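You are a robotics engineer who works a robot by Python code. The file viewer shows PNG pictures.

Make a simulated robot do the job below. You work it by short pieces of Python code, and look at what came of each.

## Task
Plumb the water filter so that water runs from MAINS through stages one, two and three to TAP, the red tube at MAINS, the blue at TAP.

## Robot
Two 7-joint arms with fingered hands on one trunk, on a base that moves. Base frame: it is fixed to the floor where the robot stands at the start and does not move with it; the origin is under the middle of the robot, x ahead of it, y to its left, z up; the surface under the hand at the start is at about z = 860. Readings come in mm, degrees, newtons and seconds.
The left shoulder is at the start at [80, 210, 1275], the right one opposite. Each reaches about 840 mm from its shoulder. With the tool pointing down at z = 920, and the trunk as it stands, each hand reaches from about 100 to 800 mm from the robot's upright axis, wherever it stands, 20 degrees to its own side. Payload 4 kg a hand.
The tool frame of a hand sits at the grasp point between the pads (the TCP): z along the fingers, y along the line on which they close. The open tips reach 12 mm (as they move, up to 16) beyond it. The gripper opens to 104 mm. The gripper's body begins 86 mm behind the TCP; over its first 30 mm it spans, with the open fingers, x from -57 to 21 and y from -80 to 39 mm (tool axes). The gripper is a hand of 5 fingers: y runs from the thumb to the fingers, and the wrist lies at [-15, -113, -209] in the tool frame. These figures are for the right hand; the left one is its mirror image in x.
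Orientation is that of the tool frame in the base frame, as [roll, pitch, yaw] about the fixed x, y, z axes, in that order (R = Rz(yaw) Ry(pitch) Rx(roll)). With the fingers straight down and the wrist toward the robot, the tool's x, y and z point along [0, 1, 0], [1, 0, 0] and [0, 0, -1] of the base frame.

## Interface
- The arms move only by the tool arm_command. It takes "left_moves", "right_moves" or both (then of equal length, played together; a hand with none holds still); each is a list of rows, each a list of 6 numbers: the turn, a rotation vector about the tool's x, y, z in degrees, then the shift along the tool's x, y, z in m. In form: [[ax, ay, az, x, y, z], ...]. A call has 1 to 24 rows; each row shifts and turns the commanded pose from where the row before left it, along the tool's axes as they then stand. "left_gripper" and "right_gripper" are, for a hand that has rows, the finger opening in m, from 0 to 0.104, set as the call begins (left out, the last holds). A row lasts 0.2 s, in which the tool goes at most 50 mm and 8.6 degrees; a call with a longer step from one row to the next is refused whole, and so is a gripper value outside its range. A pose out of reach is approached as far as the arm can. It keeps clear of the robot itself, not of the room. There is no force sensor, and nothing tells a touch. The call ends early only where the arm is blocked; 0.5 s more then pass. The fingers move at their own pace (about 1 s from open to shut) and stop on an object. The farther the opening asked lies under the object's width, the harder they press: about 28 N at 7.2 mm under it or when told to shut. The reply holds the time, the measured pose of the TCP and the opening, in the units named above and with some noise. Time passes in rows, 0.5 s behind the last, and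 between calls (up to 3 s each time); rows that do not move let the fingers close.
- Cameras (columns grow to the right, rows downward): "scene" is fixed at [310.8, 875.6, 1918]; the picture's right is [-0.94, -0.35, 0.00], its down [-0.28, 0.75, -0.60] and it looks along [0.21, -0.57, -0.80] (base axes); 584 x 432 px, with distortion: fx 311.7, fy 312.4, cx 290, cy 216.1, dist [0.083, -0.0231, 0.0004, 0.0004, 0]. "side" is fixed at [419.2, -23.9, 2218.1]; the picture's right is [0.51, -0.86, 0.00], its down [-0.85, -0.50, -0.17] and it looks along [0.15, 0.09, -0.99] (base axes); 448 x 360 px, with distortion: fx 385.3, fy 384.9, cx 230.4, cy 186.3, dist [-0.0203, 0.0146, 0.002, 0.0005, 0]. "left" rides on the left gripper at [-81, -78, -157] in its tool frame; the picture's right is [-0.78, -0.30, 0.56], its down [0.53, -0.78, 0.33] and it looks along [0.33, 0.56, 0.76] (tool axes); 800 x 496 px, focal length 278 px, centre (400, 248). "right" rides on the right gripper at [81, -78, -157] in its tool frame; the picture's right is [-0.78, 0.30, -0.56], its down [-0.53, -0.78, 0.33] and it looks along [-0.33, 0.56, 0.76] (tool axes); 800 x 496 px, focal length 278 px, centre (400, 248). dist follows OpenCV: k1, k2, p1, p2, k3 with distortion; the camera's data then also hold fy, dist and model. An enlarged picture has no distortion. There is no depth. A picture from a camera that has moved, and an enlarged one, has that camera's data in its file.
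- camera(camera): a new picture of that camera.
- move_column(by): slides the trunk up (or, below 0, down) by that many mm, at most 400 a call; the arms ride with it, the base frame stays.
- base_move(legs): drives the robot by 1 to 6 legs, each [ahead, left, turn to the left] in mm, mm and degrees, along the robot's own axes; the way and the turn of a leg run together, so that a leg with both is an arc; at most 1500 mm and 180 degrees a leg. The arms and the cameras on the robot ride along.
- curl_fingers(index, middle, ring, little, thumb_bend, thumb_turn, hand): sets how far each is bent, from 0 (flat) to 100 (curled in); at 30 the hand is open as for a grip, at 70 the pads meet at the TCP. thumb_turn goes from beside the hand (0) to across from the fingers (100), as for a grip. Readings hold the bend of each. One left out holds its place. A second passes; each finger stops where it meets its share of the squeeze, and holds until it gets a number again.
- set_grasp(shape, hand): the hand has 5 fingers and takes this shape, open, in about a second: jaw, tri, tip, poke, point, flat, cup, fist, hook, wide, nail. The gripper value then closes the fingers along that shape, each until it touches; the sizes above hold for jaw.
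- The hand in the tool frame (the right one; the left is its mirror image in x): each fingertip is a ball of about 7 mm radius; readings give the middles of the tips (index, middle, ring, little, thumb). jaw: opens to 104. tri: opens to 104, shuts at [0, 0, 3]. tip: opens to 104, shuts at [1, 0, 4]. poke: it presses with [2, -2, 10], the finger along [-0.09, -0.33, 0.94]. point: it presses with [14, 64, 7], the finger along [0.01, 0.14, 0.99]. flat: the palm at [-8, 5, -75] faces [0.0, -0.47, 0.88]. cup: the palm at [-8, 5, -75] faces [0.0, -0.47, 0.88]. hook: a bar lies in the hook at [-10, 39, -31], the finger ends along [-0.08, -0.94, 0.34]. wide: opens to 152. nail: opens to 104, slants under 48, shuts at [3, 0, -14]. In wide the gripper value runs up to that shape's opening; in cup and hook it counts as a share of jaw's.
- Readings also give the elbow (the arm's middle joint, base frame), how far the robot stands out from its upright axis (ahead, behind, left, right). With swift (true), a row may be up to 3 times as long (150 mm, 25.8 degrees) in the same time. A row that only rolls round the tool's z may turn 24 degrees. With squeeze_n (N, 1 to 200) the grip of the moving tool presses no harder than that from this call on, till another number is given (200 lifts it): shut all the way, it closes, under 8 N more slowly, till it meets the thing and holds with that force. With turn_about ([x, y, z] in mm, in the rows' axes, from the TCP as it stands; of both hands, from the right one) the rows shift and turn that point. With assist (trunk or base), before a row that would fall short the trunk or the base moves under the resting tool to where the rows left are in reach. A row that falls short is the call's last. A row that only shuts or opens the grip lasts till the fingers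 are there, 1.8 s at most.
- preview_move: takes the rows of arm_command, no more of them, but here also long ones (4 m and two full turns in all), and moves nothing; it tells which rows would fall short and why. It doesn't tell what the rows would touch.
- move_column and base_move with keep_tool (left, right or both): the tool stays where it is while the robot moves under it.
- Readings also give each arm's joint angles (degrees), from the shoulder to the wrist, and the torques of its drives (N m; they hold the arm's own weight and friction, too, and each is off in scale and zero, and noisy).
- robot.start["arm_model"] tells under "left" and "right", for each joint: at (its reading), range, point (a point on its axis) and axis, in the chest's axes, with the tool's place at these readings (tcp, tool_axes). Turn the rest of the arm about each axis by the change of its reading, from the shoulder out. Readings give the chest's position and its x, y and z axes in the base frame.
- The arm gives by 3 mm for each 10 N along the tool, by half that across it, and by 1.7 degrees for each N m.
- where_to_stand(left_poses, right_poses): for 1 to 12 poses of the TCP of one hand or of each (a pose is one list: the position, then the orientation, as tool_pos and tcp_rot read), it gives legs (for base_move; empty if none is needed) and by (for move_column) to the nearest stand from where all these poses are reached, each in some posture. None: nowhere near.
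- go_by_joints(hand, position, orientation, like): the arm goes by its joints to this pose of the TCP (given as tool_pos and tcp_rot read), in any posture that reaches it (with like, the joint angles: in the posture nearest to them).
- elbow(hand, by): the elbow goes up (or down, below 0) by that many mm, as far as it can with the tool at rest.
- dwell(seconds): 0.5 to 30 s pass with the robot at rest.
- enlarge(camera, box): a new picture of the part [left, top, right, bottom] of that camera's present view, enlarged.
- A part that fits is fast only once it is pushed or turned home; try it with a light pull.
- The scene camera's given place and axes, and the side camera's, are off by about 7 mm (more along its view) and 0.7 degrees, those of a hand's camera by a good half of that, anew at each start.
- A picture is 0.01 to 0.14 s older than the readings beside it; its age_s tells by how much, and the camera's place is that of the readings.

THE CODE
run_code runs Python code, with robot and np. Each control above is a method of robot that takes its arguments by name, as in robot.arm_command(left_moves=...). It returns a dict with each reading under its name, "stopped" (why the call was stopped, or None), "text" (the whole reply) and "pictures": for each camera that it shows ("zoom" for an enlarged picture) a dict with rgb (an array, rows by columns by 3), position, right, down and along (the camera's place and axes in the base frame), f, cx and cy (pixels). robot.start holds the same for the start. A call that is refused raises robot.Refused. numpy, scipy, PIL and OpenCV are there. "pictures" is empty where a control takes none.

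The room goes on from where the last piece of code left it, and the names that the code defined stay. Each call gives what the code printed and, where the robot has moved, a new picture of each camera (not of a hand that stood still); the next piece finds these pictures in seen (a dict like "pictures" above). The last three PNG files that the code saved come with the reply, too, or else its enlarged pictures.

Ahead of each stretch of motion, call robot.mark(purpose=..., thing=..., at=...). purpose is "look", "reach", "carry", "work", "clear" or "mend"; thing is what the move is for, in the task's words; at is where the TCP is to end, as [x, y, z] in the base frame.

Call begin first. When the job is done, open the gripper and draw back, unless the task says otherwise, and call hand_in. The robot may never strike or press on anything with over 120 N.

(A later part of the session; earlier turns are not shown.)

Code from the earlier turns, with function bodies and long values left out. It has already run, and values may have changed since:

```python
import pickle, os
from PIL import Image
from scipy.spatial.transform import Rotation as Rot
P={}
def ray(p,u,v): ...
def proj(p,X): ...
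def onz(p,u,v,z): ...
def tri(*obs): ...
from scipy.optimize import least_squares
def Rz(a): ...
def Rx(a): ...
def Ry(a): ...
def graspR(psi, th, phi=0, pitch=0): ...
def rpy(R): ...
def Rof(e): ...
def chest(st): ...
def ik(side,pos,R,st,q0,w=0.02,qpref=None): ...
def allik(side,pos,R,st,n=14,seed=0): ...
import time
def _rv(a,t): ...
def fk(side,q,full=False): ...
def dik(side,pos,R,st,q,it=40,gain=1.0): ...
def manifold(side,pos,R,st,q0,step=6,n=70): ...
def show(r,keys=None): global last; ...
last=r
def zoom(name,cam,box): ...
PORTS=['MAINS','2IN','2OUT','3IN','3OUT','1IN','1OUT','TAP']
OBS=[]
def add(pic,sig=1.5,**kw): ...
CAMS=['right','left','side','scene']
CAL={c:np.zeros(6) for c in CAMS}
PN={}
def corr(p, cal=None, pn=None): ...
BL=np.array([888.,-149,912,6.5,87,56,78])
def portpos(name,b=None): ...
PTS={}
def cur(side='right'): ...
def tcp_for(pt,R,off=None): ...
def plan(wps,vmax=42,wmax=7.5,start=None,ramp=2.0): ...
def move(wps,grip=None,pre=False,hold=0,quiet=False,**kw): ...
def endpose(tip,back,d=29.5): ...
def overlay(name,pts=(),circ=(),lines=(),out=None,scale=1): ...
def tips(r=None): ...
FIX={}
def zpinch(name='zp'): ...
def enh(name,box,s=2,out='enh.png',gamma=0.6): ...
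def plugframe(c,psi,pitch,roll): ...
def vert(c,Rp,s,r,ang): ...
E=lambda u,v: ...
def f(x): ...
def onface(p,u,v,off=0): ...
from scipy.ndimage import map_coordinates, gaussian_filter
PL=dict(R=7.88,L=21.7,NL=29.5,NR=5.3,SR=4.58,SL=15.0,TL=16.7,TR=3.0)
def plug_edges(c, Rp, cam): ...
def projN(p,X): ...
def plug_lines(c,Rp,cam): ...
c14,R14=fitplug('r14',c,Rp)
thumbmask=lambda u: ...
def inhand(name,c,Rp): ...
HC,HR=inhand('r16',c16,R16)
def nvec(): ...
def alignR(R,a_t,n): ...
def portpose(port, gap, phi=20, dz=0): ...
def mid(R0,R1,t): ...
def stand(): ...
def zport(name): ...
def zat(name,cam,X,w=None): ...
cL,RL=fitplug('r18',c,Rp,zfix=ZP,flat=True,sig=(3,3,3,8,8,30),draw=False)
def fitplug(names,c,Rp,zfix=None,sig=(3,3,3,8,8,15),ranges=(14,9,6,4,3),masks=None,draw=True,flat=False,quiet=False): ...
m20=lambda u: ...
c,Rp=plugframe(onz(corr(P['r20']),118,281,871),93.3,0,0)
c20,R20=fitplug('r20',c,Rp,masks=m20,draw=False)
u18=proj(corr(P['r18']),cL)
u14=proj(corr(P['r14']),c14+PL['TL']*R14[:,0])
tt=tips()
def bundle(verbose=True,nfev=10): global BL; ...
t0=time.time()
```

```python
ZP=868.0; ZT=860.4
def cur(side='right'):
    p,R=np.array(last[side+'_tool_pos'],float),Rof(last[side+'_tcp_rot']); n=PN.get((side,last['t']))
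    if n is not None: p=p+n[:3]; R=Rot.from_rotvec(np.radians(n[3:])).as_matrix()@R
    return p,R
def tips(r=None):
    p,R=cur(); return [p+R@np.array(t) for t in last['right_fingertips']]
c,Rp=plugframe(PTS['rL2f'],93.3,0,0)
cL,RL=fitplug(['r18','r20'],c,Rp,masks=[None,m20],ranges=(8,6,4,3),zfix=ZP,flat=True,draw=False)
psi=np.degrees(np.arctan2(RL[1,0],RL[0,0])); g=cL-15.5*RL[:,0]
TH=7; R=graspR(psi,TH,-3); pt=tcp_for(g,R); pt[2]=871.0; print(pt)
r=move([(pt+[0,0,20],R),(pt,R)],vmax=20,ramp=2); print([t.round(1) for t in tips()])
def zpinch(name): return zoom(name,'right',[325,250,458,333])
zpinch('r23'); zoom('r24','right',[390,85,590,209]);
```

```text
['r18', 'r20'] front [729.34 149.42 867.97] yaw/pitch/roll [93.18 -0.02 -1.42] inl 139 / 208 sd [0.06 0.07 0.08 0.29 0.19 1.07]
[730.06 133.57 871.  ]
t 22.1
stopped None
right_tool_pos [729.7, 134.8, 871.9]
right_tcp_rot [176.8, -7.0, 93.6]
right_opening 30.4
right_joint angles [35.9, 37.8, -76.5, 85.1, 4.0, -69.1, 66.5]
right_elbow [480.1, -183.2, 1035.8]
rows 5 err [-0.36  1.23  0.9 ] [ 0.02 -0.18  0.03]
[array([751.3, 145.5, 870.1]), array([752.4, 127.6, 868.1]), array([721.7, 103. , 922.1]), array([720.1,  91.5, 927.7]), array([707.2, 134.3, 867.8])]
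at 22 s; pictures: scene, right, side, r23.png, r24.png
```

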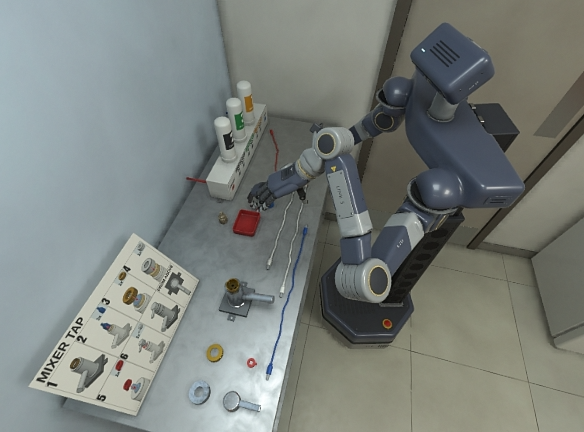

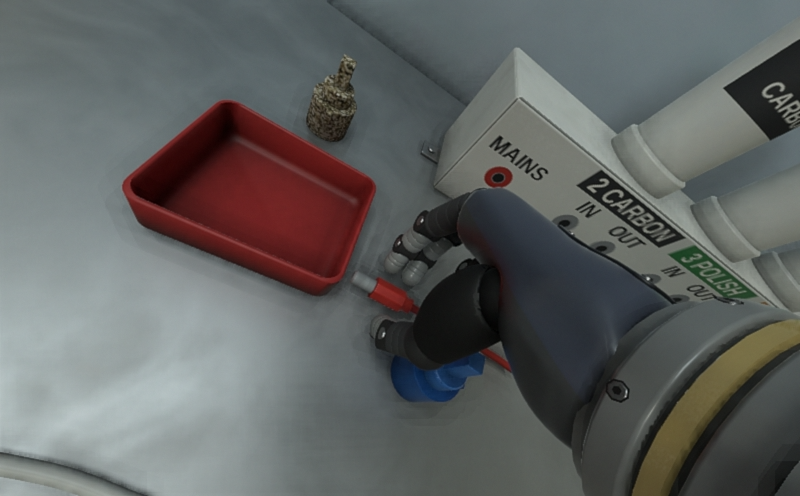

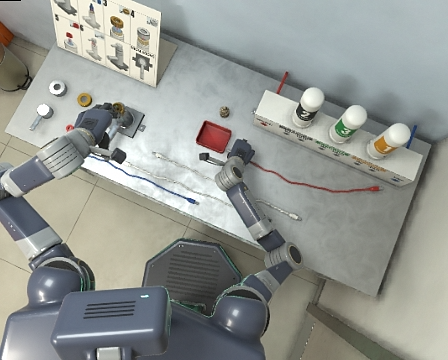

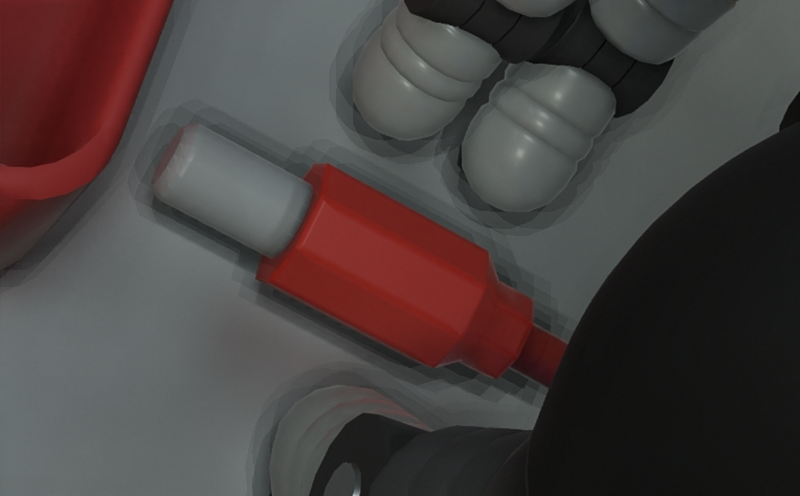

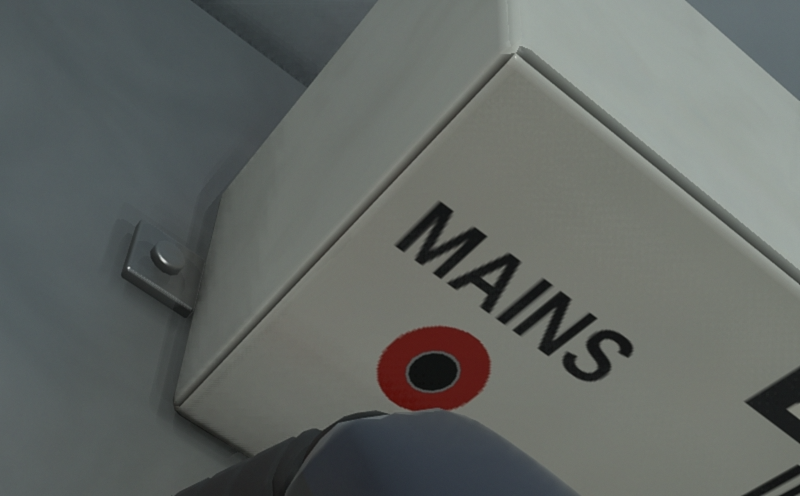

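```python
c23,R23=fitplug('r23',cL,RL,draw=False,flat=True)
add('r23',2,rL2f=tuple(proj(corr(P['r23']),c23))); add('r24',2,MAINS=(433,371),ctl=(516,55),screw=(168,256),L2bl=(745,402)); 
bundle(); print(PN[('right',last['t'])],PTS['rL2f'])
c23,R23=fitplug('r23',PTS['rL2f'],RL,draw=False,flat=True)
print('tips in plug frame',[(R23.T@(t-PTS['rL2f'])).round(1) for t in tips()])
r=robot.arm_command(right_moves=[[0]*6],right_gripper=0.0,squeeze_n=16); show(r); print(r['right_fingertips'],r['right_bend'])
zpinch('r25');
```

```text
['r23'] front [727.04 150.43 871.43] yaw/pitch/roll [93.47 -0.05  0.09] inl 113 / 128 sd [0.21 0.3  0.59 0.22 0.19 0.84]
block [ 896.2  -150.84  910.28    6.83   87.01   55.78   78.94] sd [0.93 0.68 1.1  0.17 0.31 0.27 0.35]
right [ 1.48  2.84  1.74 -0.15  0.03 -0.36] sd [0.52 0.6  1.09 0.12 0.1  0.13]
rms 0.5091289815599642 []
[ 0.14 -0.15 -0.26 -0.    0.   -0.03] [729.25 149.43 867.44]
['r23'] front [727.22 150.25 871.09] yaw/pitch/roll [93.22 -0.05  0.43] inl 94 / 104 sd [0.21 0.3  0.56 0.29 0.19 1.49]
tips in plug frame [array([ -5.4, -21.9,   2.5]), array([-23.3, -22. ,   0.5]), array([-46.1,  10.5,  54.3]), array([-57.5,  12.7,  59.9]), array([-14. ,  22.7,  -0.1])]
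t 23.4
stopped None
right_tool_pos [729.9, 134.9, 871.7]
right_tcp_rot [177.0, -7.0, 93.6]
right_opening 8.6
right_joint angles [35.9, 37.8, -76.5, 85.1, 4.2, -69.2, 66.4]
right_elbow [480.1, -183.2, 1035.8]
[[9.1, 8.3, 3.9], [-9.5, 9.1, 3.5], [-24.1, -6.9, -56.8], [-35.8, -8.6, -62.4], [-0.1, -18.1, 3.1]] [68.0, 69.0, 96.0, 97.0, 63.0, 100.0]
at 23 s; pictures: scene, right, side, r25.png
```

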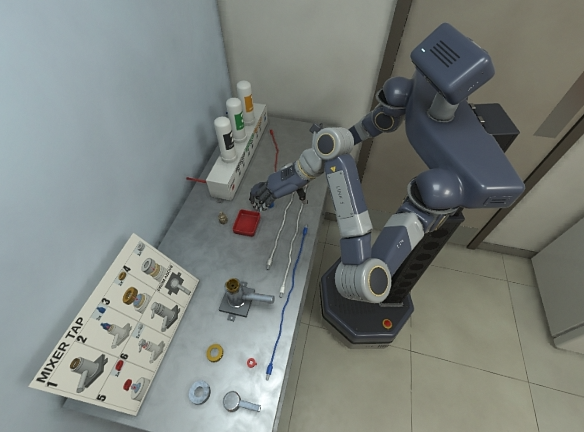

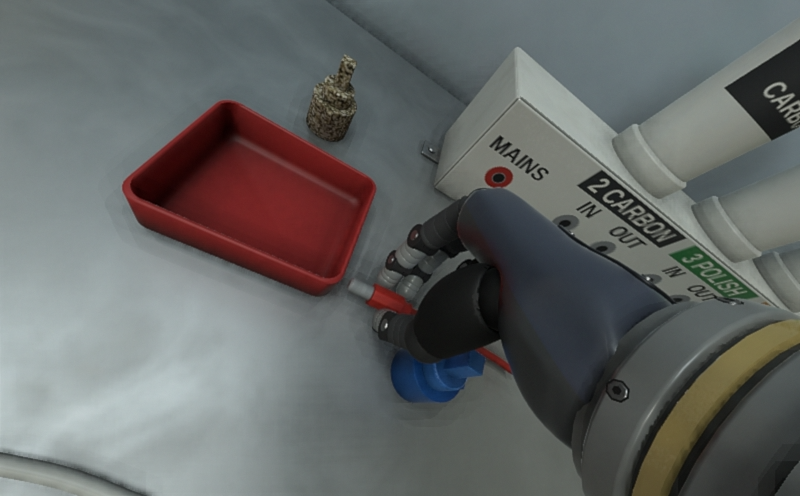

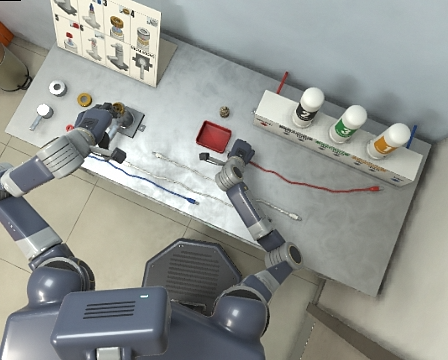

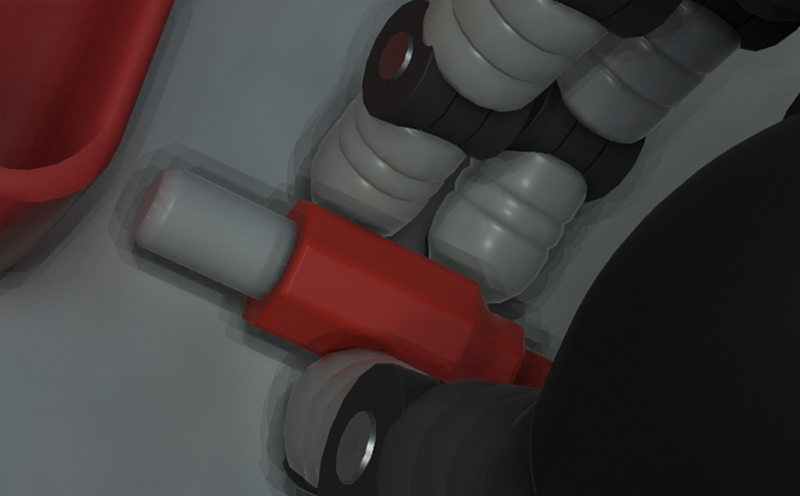

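```python
PL=dict(R=8.03,L=22.1,NL=30.05,NR=5.4,SR=4.65,SL=15.0,TL=16.6,TR=3.1)
def inhand(name,c,Rp):
    # pose in the tool frame, free of reading noise
    p,R=P[name]['tcp']; n=PN.get(('right',P[name]['t']))
    if n is not None: p=p+n[:3]; R=Rot.from_rotvec(np.radians(n[3:])).as_matrix()@R
    q=P[name]; C=np.array([q['right'],q['down'],q['along']]).T
    return R.T@(c-p),R.T@Rp
def thumbmask(name):
    p=corr(P[name]); tp,R=P[name]['tcp']; t=np.array(last['right_fingertips'][4]); cs=[]
    for off,r in (([0,0,0],7.5),([0,-4,-12],9),([0,-8,-22],10),([-3,-12,-35],11)):
        X=tp+R@(t+off); u=proj(p,X); cs.append((u,r*p['f']/((X-p['position'])@p['along'])))
    return lambda u:np.any([np.linalg.norm(u-a,axis=1)<r for a,r in cs],axis=0)
def held(name,HC0=None,HR0=None,ranges=(14,9,6,4,3),**kw):
    global HC,HR
    p,R=cur(); c,Rp=fitplug(name,p+R@(HC if HC0 is None else HC0),R@(HR if HR0 is None else HR0),masks=thumbmask(name),ranges=ranges,**kw)
    HC,HR=R.T@(c-p),R.T@Rp; print('in hand',HC,HR[:,0].round(3),'tip',HC+PL['TL']*HR[:,0],'fingers',[(HR.T@(np.array(last['right_fingertips'][i])-HC)).round(1) for i in(0,1,4)])
    return c,Rp
p,R=cur(); c,Rp=plugframe(onz(corr(P['r25']),275,262,ZP),93.5,0,0)
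held('r25',R.T@(c-p),R.T@Rp)
def portpose(port,gap,phi=10,dz=0):
    n=nvec(); R=alignR(graspR(BL[3],TH,phi),HR[:,0],n)
    return portpos(port)-n*(gap+PL['TL'])-R@HC+[0,0,dz],R
p0,R0=cur(); p1,R1=portpose('MAINS',14,5); print(p1,dik('right',p1,R1,stand(),last['right_joint angles']))
robot.mark(purpose="carry",thing="red tube to MAINS",at=[float(x) for x in p1])
r=move([(p0+[8,-1,18],R0),(np.array([795,110,908.]),mid(R0,R1,.45))],vmax=25,wmax=6); print(r['right_fingertips'])
zpinch('r26'); held('r26');
```

```text
['r25'] front [723.25 149.7  869.07] yaw/pitch/roll [96.33 -0.1  -5.73] inl 74 / 104 sd [0.47 0.68 1.3  0.47 0.97 1.4 ]
in hand [14.76 -5.93  4.16] [ 0.99 -0.05  0.12] tip [31.21 -6.83  6.17] fingers [array([ -6.4, -13.9,  -1.1]), array([-24.9, -13.6,  -2.9]), array([-14.2,  13. ,  -0.1])]
[821.43  86.3  912.17] (array([  -3.06,   64.19,  -34.47,   26.01,    1.25, -100.37,  126.57]), np.float64(4.6962646514087226e-11), array([ 551.05,  -20.57, 1129.73]), np.float64(14.628325796980505))
t 25.8
stopped None
right_tool_pos [794.4, 109.0, 904.9]
right_tcp_rot [-179.6, -8.6, 52.8]
right_opening 7.6
right_joint angles [16.8, 48.4, -58.7, 67.2, 2.7, -90.6, 95.5]
right_elbow [526.2, -120.3, 1063.1]
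rows 10 err [-0.6 -1.  -3.1] [-0.05 -0.26 -0.12]
[[8.3, 8.0, 5.2], [-9.5, 9.1, 3.5], [-24.8, -5.2, -65.3], [-37.1, -5.1, -70.1], [-1.3, -16.3, 2.9]]
['r26'] front [799.47 124.6  901.46] yaw/pitch/roll [60.27  1.18  0.47] inl 72 / 104 sd [0.5  0.54 1.38 0.43 0.91 1.47]
in hand [14.81 -5.35  5.76] [ 0.98 -0.13  0.13] tip [31.13 -7.5   7.89] fingers [array([ -8.2, -12.4,  -0.2]), array([-26.1, -11.2,  -0.9]), array([-14.8,  13. ,   0.7])]
at 26 s; pictures: scene, right, side, o_r25.png, r26.png, o_r26.png
```

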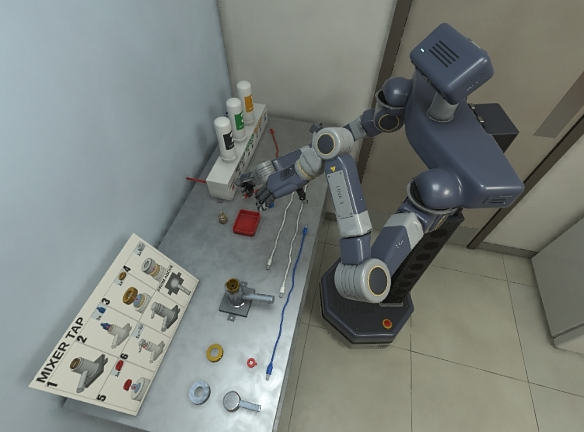

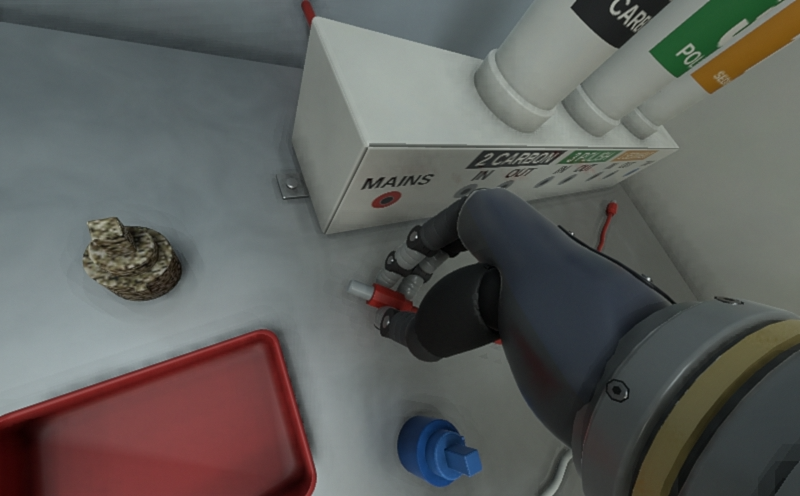

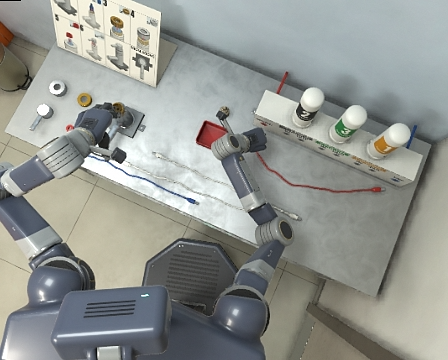

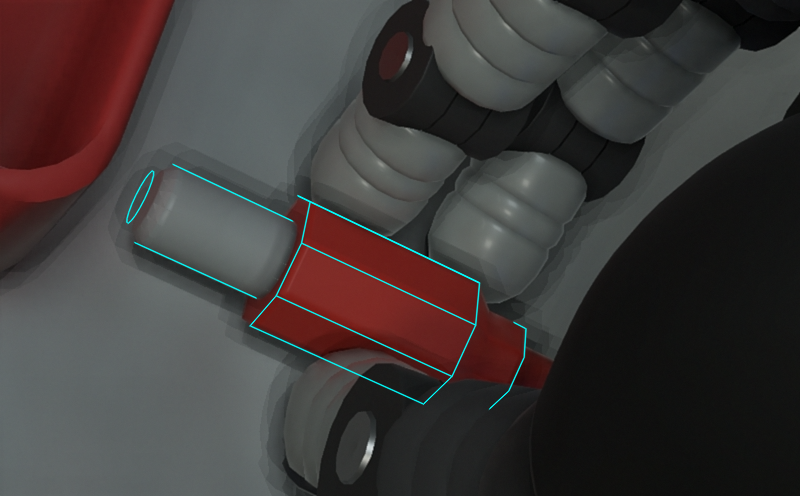

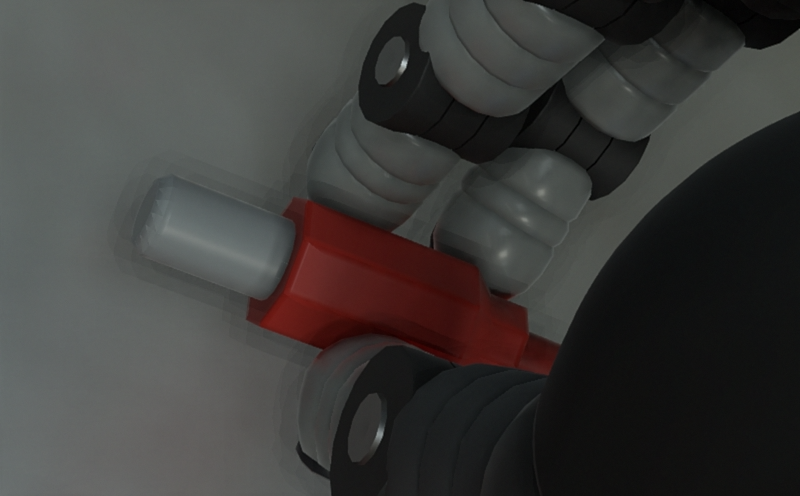

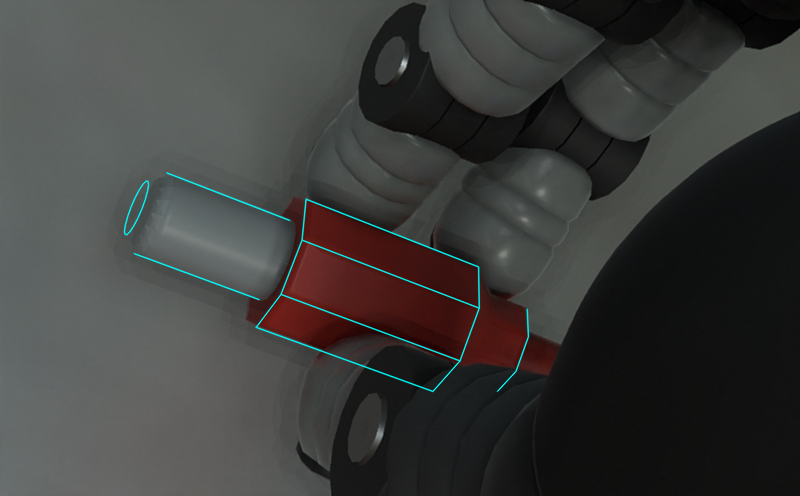

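```python
add('r26',3)
c23,R23=fitplug('r23',PTS['rL2f'],RL,draw=False,flat=True)
pc=corr(P['r23'])
def sr(pc,c,Rp,u,v):
    # intersect with the plane through the axis that faces the camera
    o,d=ray(pc,u,v); a=Rp[:,0]; w=(o-c)-((o-c)@a)*a; w/=np.linalg.norm(w); X=o+d*((c-o)@w)/(d@w); return np.array([(X-c)@a,(X-c)@np.cross(w,a)])
for uv in ((185,128),(153,190),(197,123),(162,203),(311,183),(272,258)): print(uv,sr(pc,c23,R23,*uv))
enh('r23',[120,90,400,320],3,'e1.png',0.7)
for phi in (5,10,15,20,25):
    p2,R2=portpose('MAINS',-15,phi); print(phi,dik('right',p2,R2,stand(),last['right_joint angles']))
```

```text
['r23'] front [728.63 149.67 868.45] yaw/pitch/roll [93.18 -0.01  1.92] inl 94 / 104 sd [0.21 0.3  0.57 0.29 0.19 1.28]
(185, 128) [15.53 -3.55]
(153, 190) [15.27  4.1 ]
(197, 123) [14.63 -4.67]
(162, 203) [13.69  4.9 ]
(311, 183) [-0.16 -4.88]
(272, 258) [-0.33  4.58]
5 (array([-10.3 ,  77.14, -37.76,   2.  ,   8.07, -89.62, 128.51]), np.float64(37.46877848045239), array([ 558.87,   23.2 , 1192.53]), np.float64(0.0))
10 (array([ -6.26,  74.73, -36.01,   4.69,   9.77, -89.33, 127.17]), np.float64(6.405079833721969e-07), array([ 564.83,    3.82, 1180.09]), np.float64(2.6932225810108568))
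15 (array([ -1.39,  70.61, -34.36,  15.39,  11.44, -92.05, 126.29]), np.float64(2.6880581252429443e-09), array([ 567.32,  -21.03, 1159.54]), np.float64(13.392967478820179))
20 (array([  2.31,  68.04, -33.86,  21.9 ,  14.66, -92.72, 125.27]), np.float64(2.5247930930208556e-10), array([ 568.06,  -39.71, 1147.15]), np.float64(19.89716311576469))
25 (array([  5.65,  66.11, -33.95,  26.61,  18.65, -92.52, 124.24]), np.float64(5.798090097379198e-11), array([ 568.11,  -56.27, 1138.07]), np.float64(22.47535379856751))
at 26 s; pictures: e1.png
```

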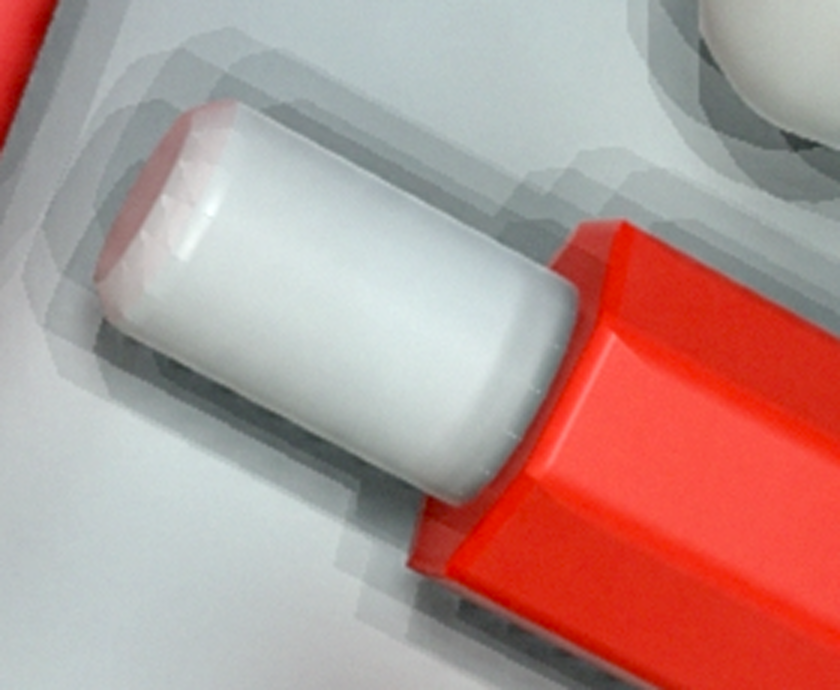

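```python
PL.update(SR=4.72,SL=14.2,TL=15.7,TR=3.5)
r=robot.base_move(legs=[[12,-6,10]],keep_tool="right"); show(r); print(r['robot x, y, heading'],r['chest position'])
p1,R1=portpose('MAINS',14,12); p2,R2=portpose('MAINS',-16,12); print(dik('right',p2,R2,stand(),last['right_joint angles']))
p0,R0=cur()
r=move([(np.array([802,92,912.]),mid(R0,R1,.7)),(p1,R1)],vmax=25,wmax=6); print(r['right_fingertips'])
zoom('r27','right',[305,235,465,334]); held('r27'); zat('c12','scene',portpos('MAINS')-nvec()*20);
```

```text
t 28.0
stopped None
right_tool_pos [794.6, 108.5, 906.6]
right_tcp_rot [-179.1, -8.3, 52.9]
right_opening 7.7
right_joint angles [34.5, 41.1, -61.4, 80.4, -1.2, -95.6, 93.6]
right_elbow [534.7, -117.1, 1043.5]
[170.0, 43.4, 31.9] [172.0, 44.7, 1275.1]
(array([  15.73,   58.62,  -35.87,   40.59,    6.94, -104.82,  128.3 ]), np.float64(1.7699807301623059e-12), array([ 589.24,  -34.66, 1105.21]), np.float64(10.1766477750581))
t 30.9
stopped None
right_tool_pos [821.1, 89.2, 913.3]
right_tcp_rot [-167.9, -5.9, -2.0]
right_opening 7.7
right_joint angles [18.8, 52.7, -37.7, 53.5, 6.5, -111.0, 130.3]
right_elbow [575.1, -53.2, 1080.5]
rows 12 err [-0.54  1.61  0.01] [ 0.11 -0.14 -0.01]
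[[8.5, 8.0, 4.2], [-8.9, 9.4, 2.6], [-25.2, -4.3, -65.4], [-37.1, -5.1, -70.1], [0.2, -15.4, 3.5]]
['r27'] front [837.67  93.2  907.83] yaw/pitch/roll [ 6.34 -0.33  8.72] inl 81 / 104 sd [0.56 0.59 1.43 0.57 1.07 1.7 ]
in hand [15.77 -2.98  7.93] [ 0.98 -0.12  0.14] tip [31.22 -4.86 10.06] fingers [array([ -9. , -10.1,   2.1]), array([-26.5,  -9.4,   1.4]), array([-14.4,  14.1,   3.1])]
at 31 s; pictures: scene, right, left, side, r27.png, o_r27.png, c12.png
```

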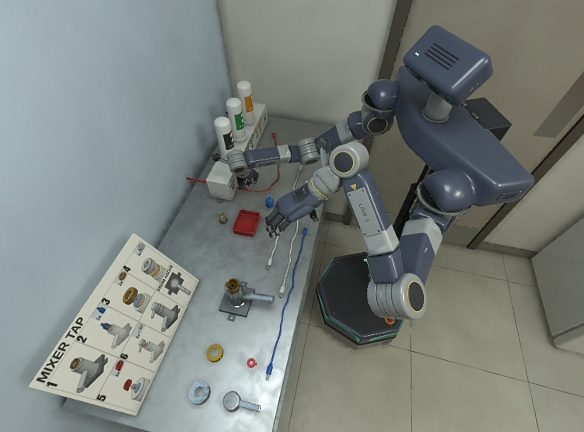

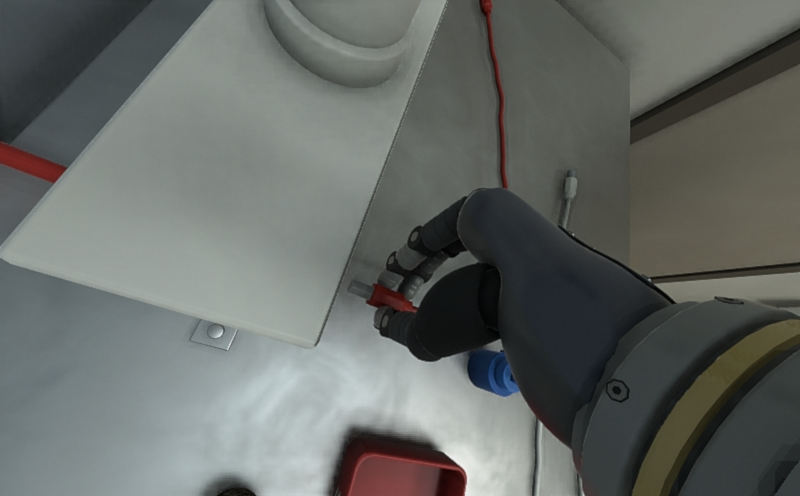

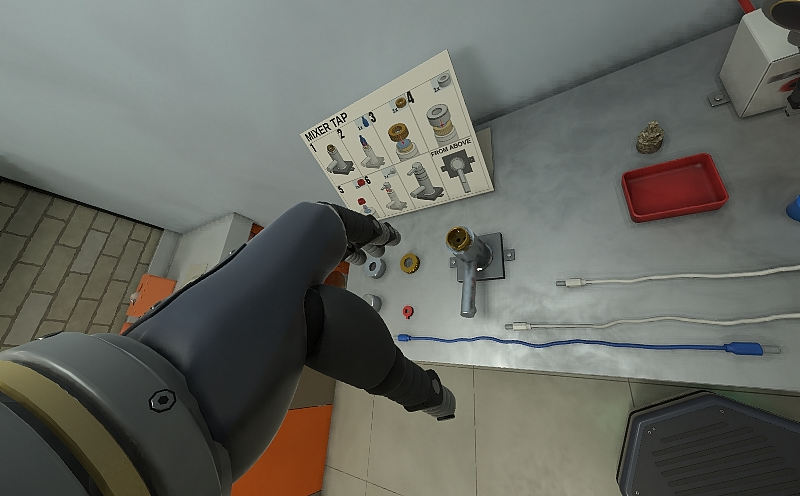

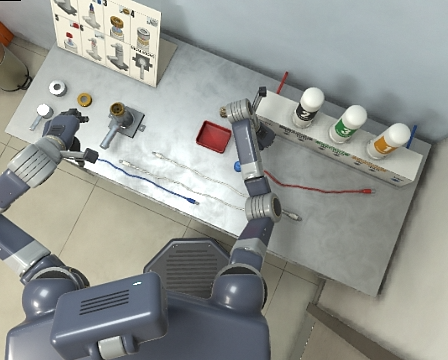

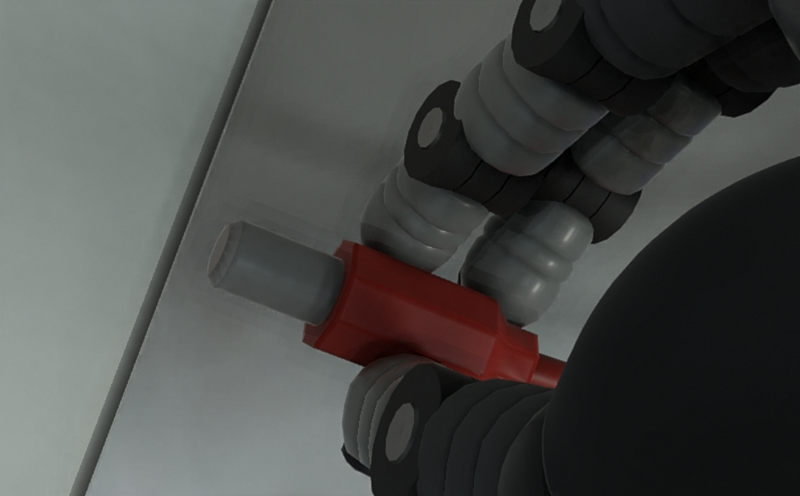

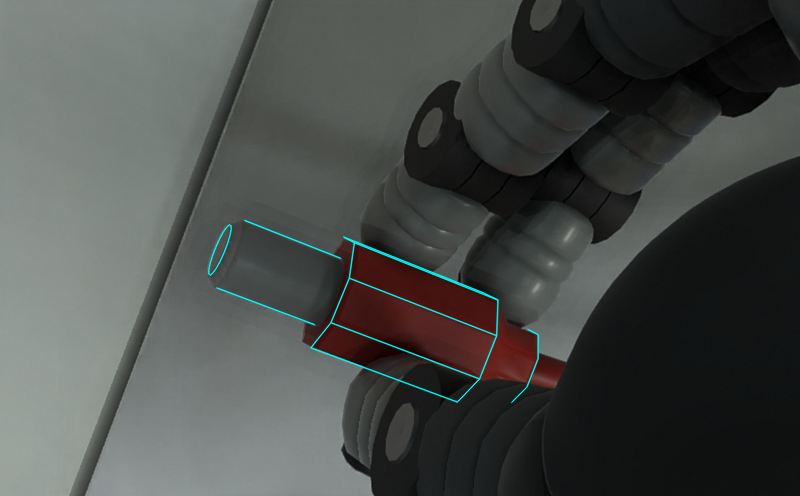

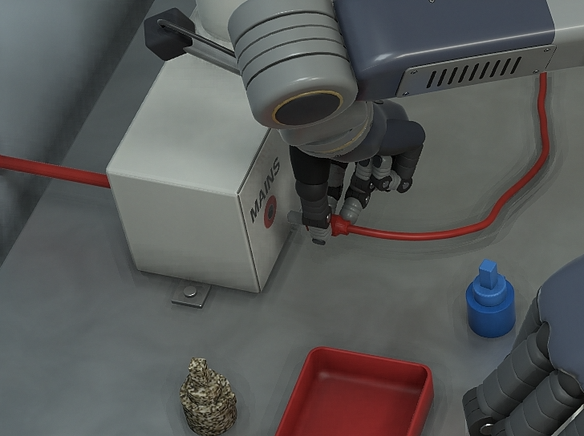

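```python
zoom('r28','right',[190,290,350,389])
zat('l9','left',portpos('MAINS')-nvec()*20)
enh('c12',[220,150,380,270],5,'e1.png',0.8)
```

```text
at 31 s; pictures: r28.png, l9.png, e1.png
```

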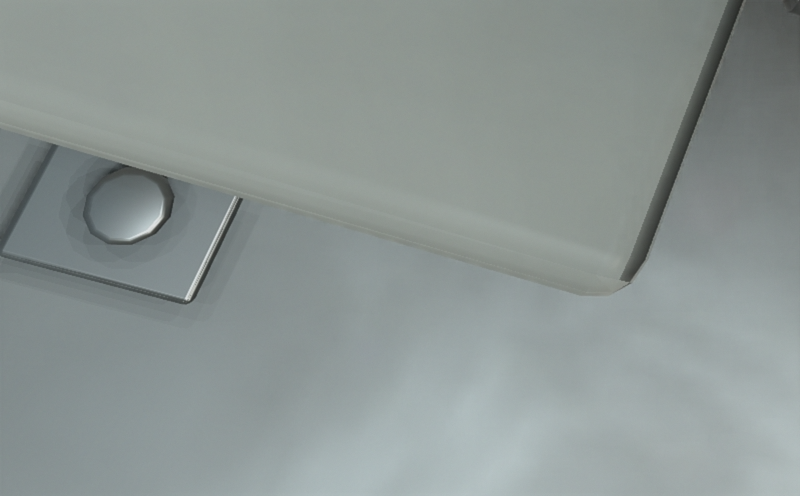

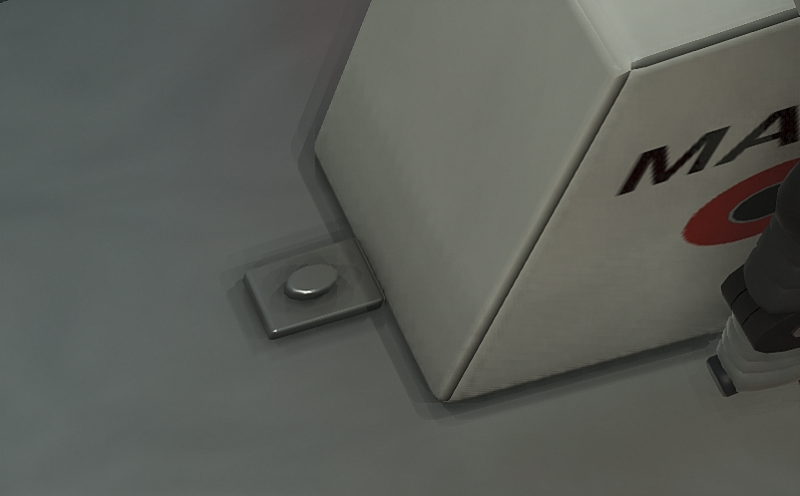

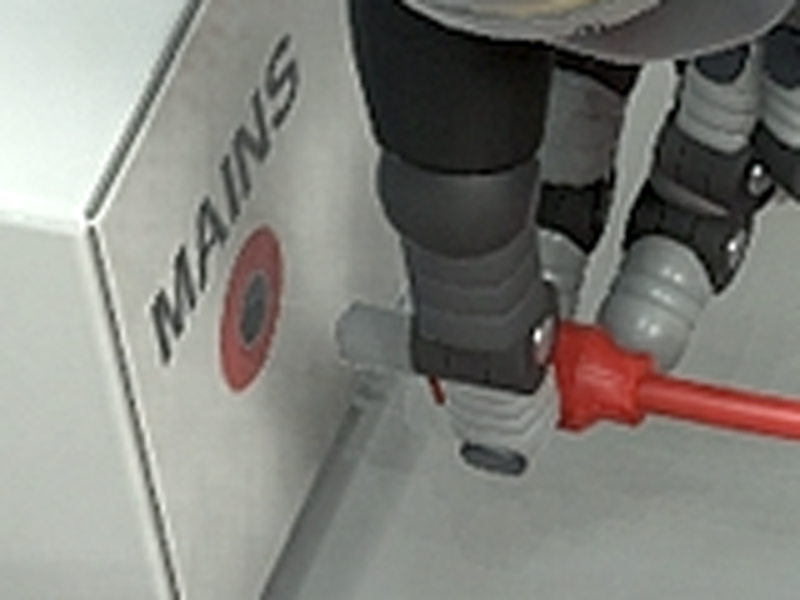

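```python
add('r28',3,ctl=(630,284),screw=(129,205)); add('l9',2.5,ctl=(630,71),screw=(312,279))
add('c12',0.7,MAINS=(269.8,211.4),ctl=(237.8,193.4)); add('c12',screw=(190,291))
bundle(); print(PN[('right',last['t'])])
def BF(): return Rz(BL[3])
def rel(X,port): return (BF().T@(X-portpos(port))).round(2)
def shifted(name,port,u,v):
    p=corr(P[name]); e=np.array([u,v])-proj(p,portpos(port)); print(name,'port residual',e); p['cx']+=e[0]; p['cy']+=e[1]; return p
c,Rp=held('r27',ranges=(5,4,3),draw=False)
pr=corr(P['r27']); ps=shifted('c12','MAINS',269.8,211.4)
tip=c+PL['TL']*Rp[:,0]; back=c-PL['NL']*Rp[:,0]
print('mono',rel(tip,'MAINS'),rel(back,'MAINS'))
a=tri((pr,*proj(pr,tip)),(ps,288.6,216.0)); b=tri((pr,*proj(pr,back)),(ps,347.6,227.2)); print('stereo',rel(a[0],'MAINS'),a[1],rel(b[0],'MAINS'),b[1])
print('tips',[rel(t,'MAINS') for t in tips()])
overlay('c12',lines=plug_lines(c,Rp,ps['position']),circ=[(t,6.5) for t in tips()[::4]],scale=5,out='big.png')
Image.open('big.png').crop((1100,750,1900,1350)).save('e2.png'); os.remove('big.png')
```

```text
block [ 896.28 -150.91  909.92    6.79   87.05   55.78   78.94] sd [0.8  0.62 0.93 0.16 0.3  0.27 0.35]
right [ 1.55  2.72  2.   -0.19  0.01 -0.35] sd [0.49 0.56 0.91 0.11 0.09 0.13]
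rms 0.5092740335019 []
[-0.11 -0.07  0.07  0.04 -0.01  0.02]
['r27'] front [837.2   92.86 906.77] yaw/pitch/roll [ 6.4  -0.83  8.51] inl 80 / 104 sd [0.53 0.49 1.43 0.55 1.1  1.7 ]
in hand [15.3  -2.46  8.94] [ 0.98 -0.12  0.14] tip [30.73 -4.32 11.21] fingers [array([-8.6, -9.7,  3.1]), array([-26.1,  -9. ,   2.2]), array([-14.1,  14.5,   4.1])]
c12 port residual [-0.73  0.12]
mono [-14.16  -0.73  -3.38] [-59.9   -0.43  -2.71]
stereo [-13.89  -0.5   -1.93] [0.0, 0.0] [-59.18  -0.02  -1.53] [0.3, 0.3]
tips [array([-38.51, -10.65,  -1.43]), array([-56.  ,  -9.68,  -1.95]), array([-79.22,  -7.01,  65.36]), array([-91.43,  -5.34,  68.87]), array([-43.77,  13.16,   3.3 ])]
at 31 s; pictures: e2.png
```

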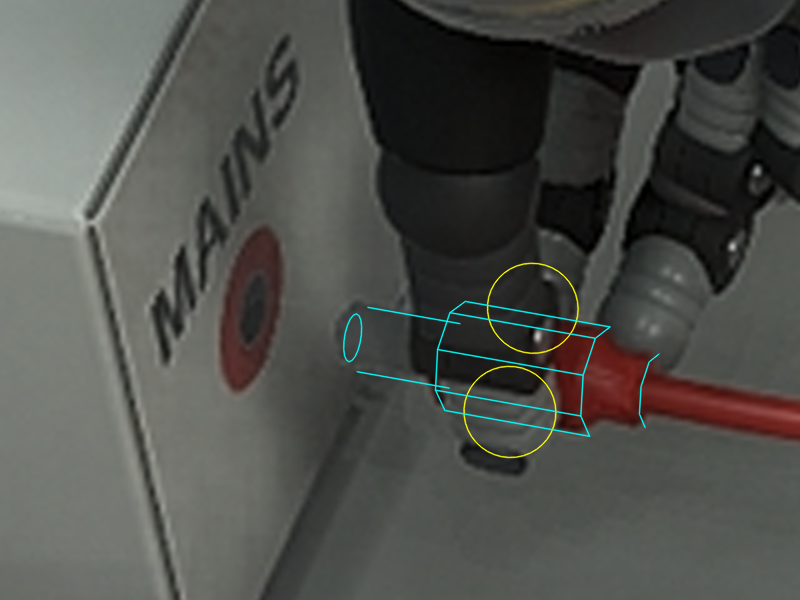

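```python
def steps(ds,grip=None,quiet=False,**kw):
    # shifts in the block's axes (in, left, up), one per row
    p,R=cur(); rows=[[0,0,0]+[float(x) for x in R.T@BF()@np.array(d,float)/1000] for d in ds]
    if grip is not None: kw['right_gripper']=grip/1000
    r=robot.arm_command(right_moves=rows,**kw); show(r,['t','stopped','right_opening','right_fingertips','right_joint torques'])
    print('moved',(BF().T@(cur()[0]-p)).round(1),'asked',np.sum(ds,0)); return r
robot.mark(purpose="work",thing="red tube into MAINS",at=[float(x) for x in cur()[0]+nvec()*31])
print(last['right_joint torques'])
steps([(5,.3,1.2),(5,.2,.7),(3,0,0),(2.5,0,0),(2.5,0,0)])
def sview(name,port,out='e1.png'):
    zat(name,'scene',portpos(port)-nvec()*20); u,v=proj(corr(P[name]),portpos(port)); u=int(u);v=int(v)
    enh(name,[u-50,v-60,u+110,v+60],5,out,0.8); return (u-50,v-60)
zoom('r29','right',[305,235,465,334]); print(sview('c13','MAINS'))
```

```text
[0.48, 11.65, 1.55, 3.93, -0.42, -0.31, 0.05]
t 32.2
stopped None
right_opening 7.7
right_fingertips [[8.5, 8.0, 4.2], [-8.9, 9.4, 2.6], [-25.2, -4.3, -65.4], [-37.1, -5.1, -70.1], [0.2, -15.4, 3.5]]
right_joint torques [0.03, 13.21, 1.69, 4.07, -0.44, 0.02, 0.12]
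moved [17.4 -1.1  0.6] asked [18.   0.5  1.9]
(220, 151)
at 32 s; pictures: scene, right, side, r29.png, c13.png, e1.png
```

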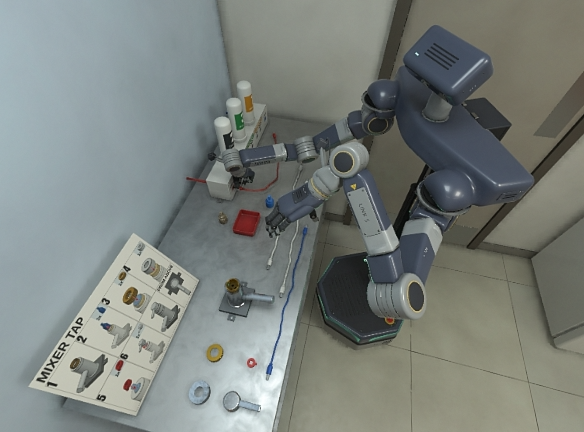

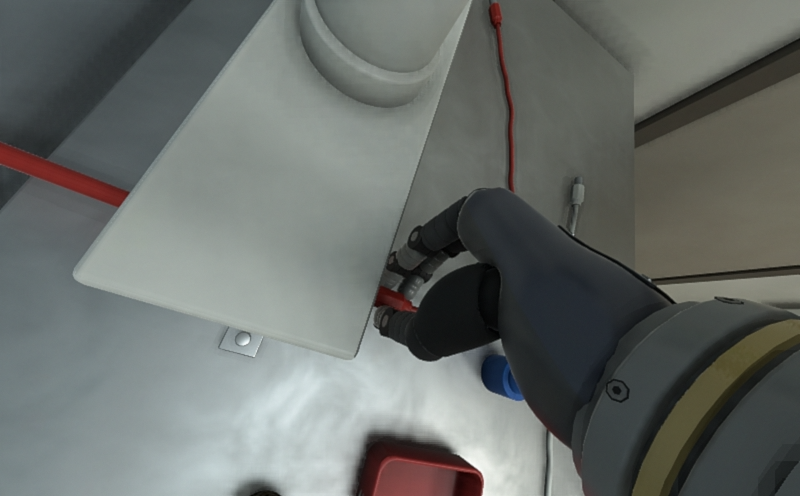

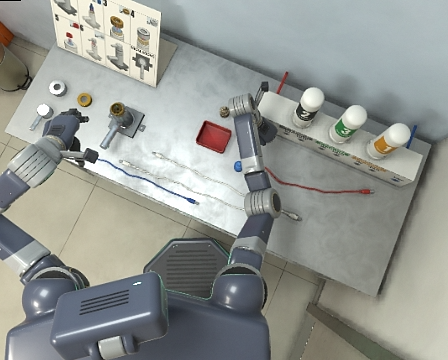

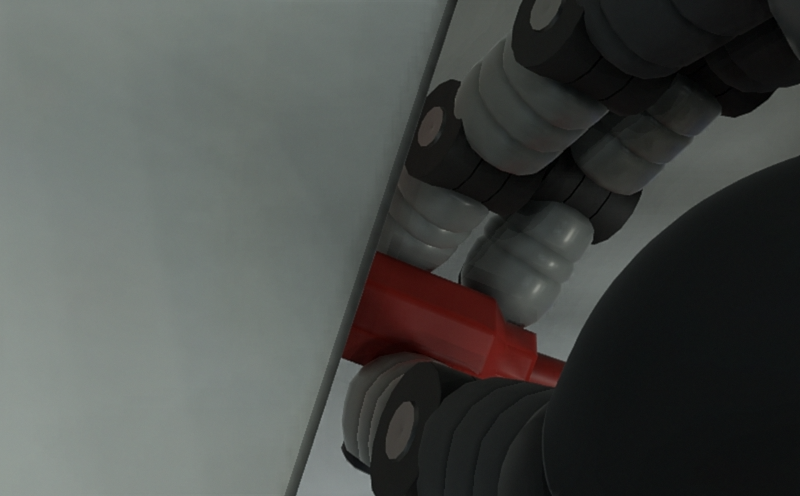

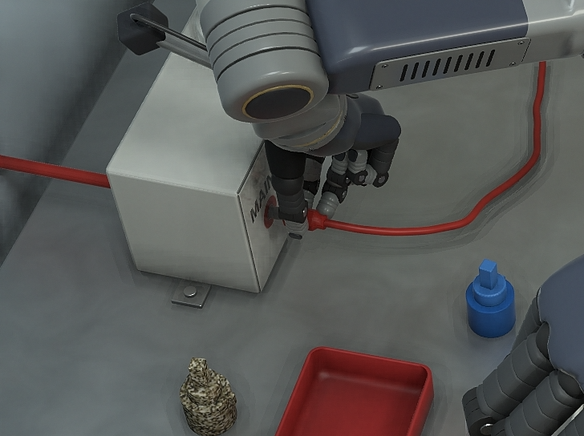

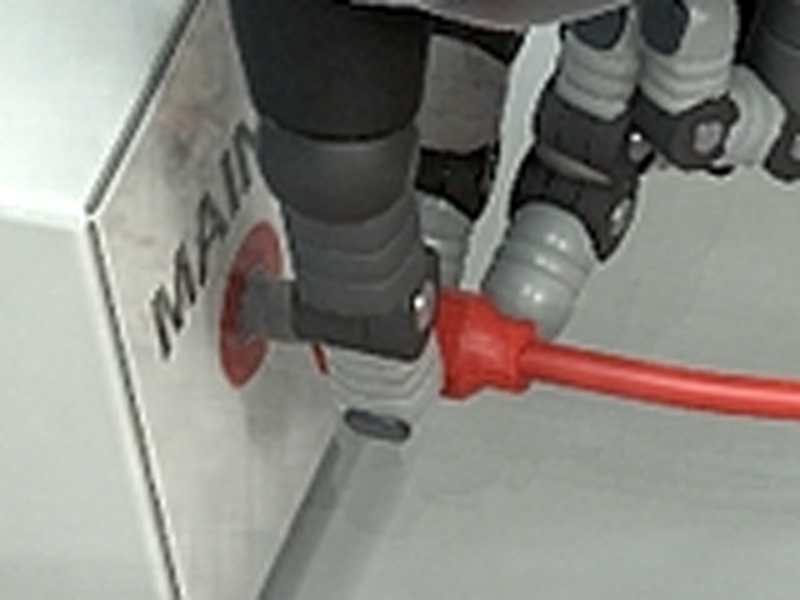

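```python
steps([(3,0,0),(3,0,0),(3,0,0),(3,0,0),(2.5,0,0),(0,0,0)])
zoom('r30','right',[305,235,465,334]); print(sview('c14','MAINS'))
```

```text
t 33.5
stopped None
right_opening 7.0
right_fingertips [[8.4, 7.9, 3.7], [-10.4, 9.7, 4.8], [-25.2, -4.3, -65.4], [-37.1, -5.1, -70.1], [-2.1, -15.5, 3.6]]
right_joint torques [0.35, 17.08, 1.7, 4.8, -1.3, 2.05, 0.38]
moved [ 9.6 -1.1 -0.3] asked [14.5  0.   0. ]
(220, 151)
at 34 s; pictures: scene, right, side, r30.png, c14.png, e1.png
```

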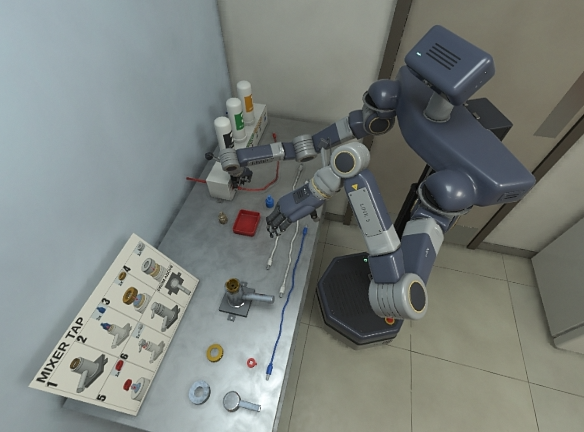

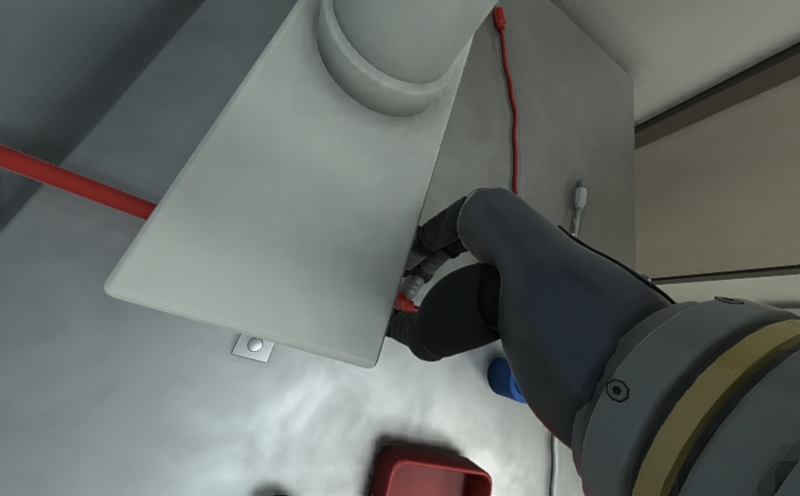

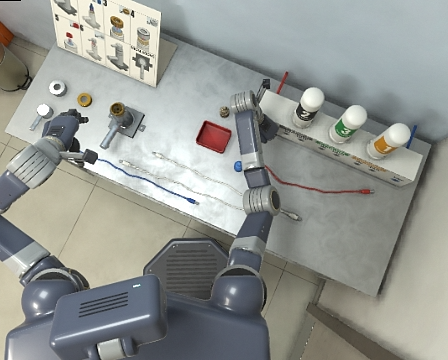

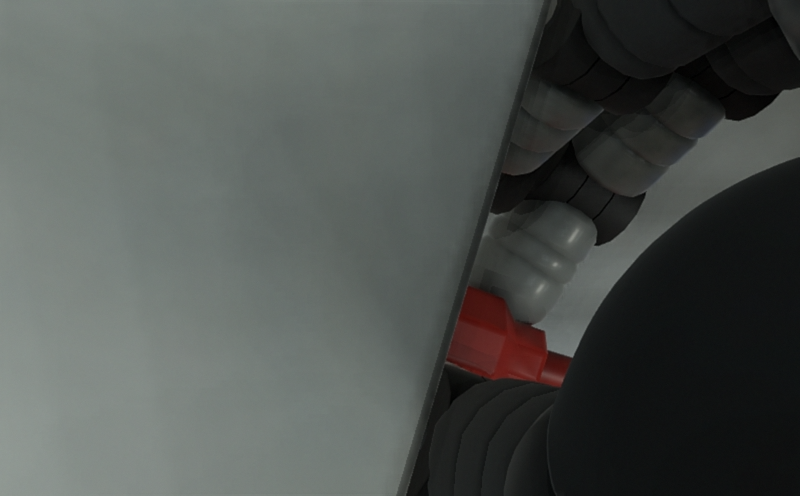

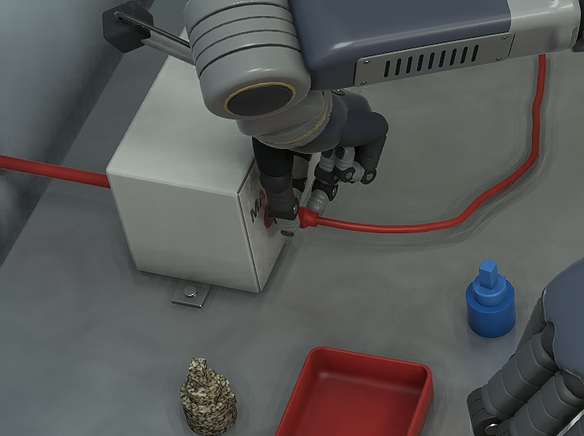

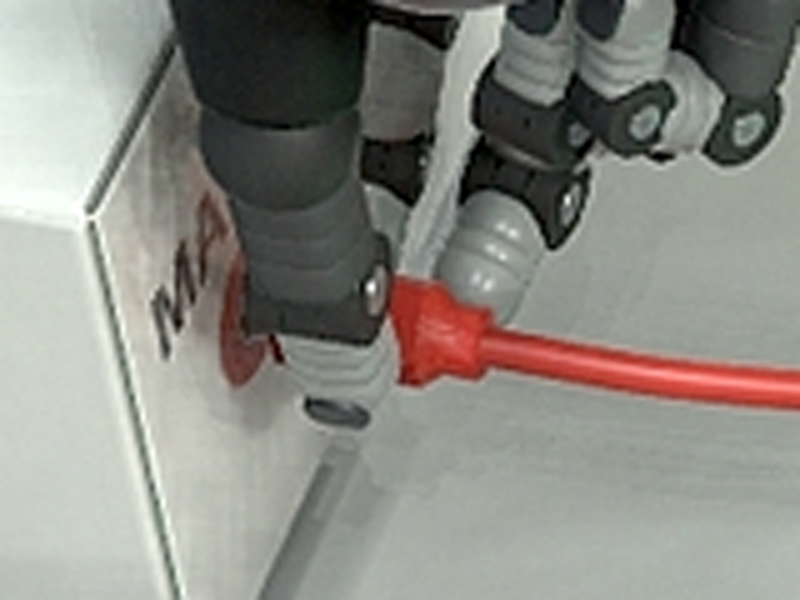

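```python
steps([(0,0,0),(2.5,0,0),(2.5,0,0),(2,0,0),(0,0,0)],grip=0,squeeze_n=26)
print(last['right_tcp_rot'])
zoom('r31','right',[305,235,465,334]); print(sview('c15','MAINS'))
```

```text
t 34.6
stopped None
right_opening 5.7
right_fingertips [[9.3, 7.1, 3.6], [-11.5, 9.0, 3.4], [-25.2, -4.3, -65.4], [-37.1, -5.1, -70.1], [-2.3, -14.0, 2.7]]
right_joint torques [0.36, 17.81, 1.62, 5.07, -1.47, 2.43, 0.45]
moved [6.3 0.8 1.3] asked [7. 0. 0.]
[-168.4, -5.0, -2.3]
(220, 151)
at 35 s; pictures: scene, right, side, r31.png, c15.png, e1.png
```

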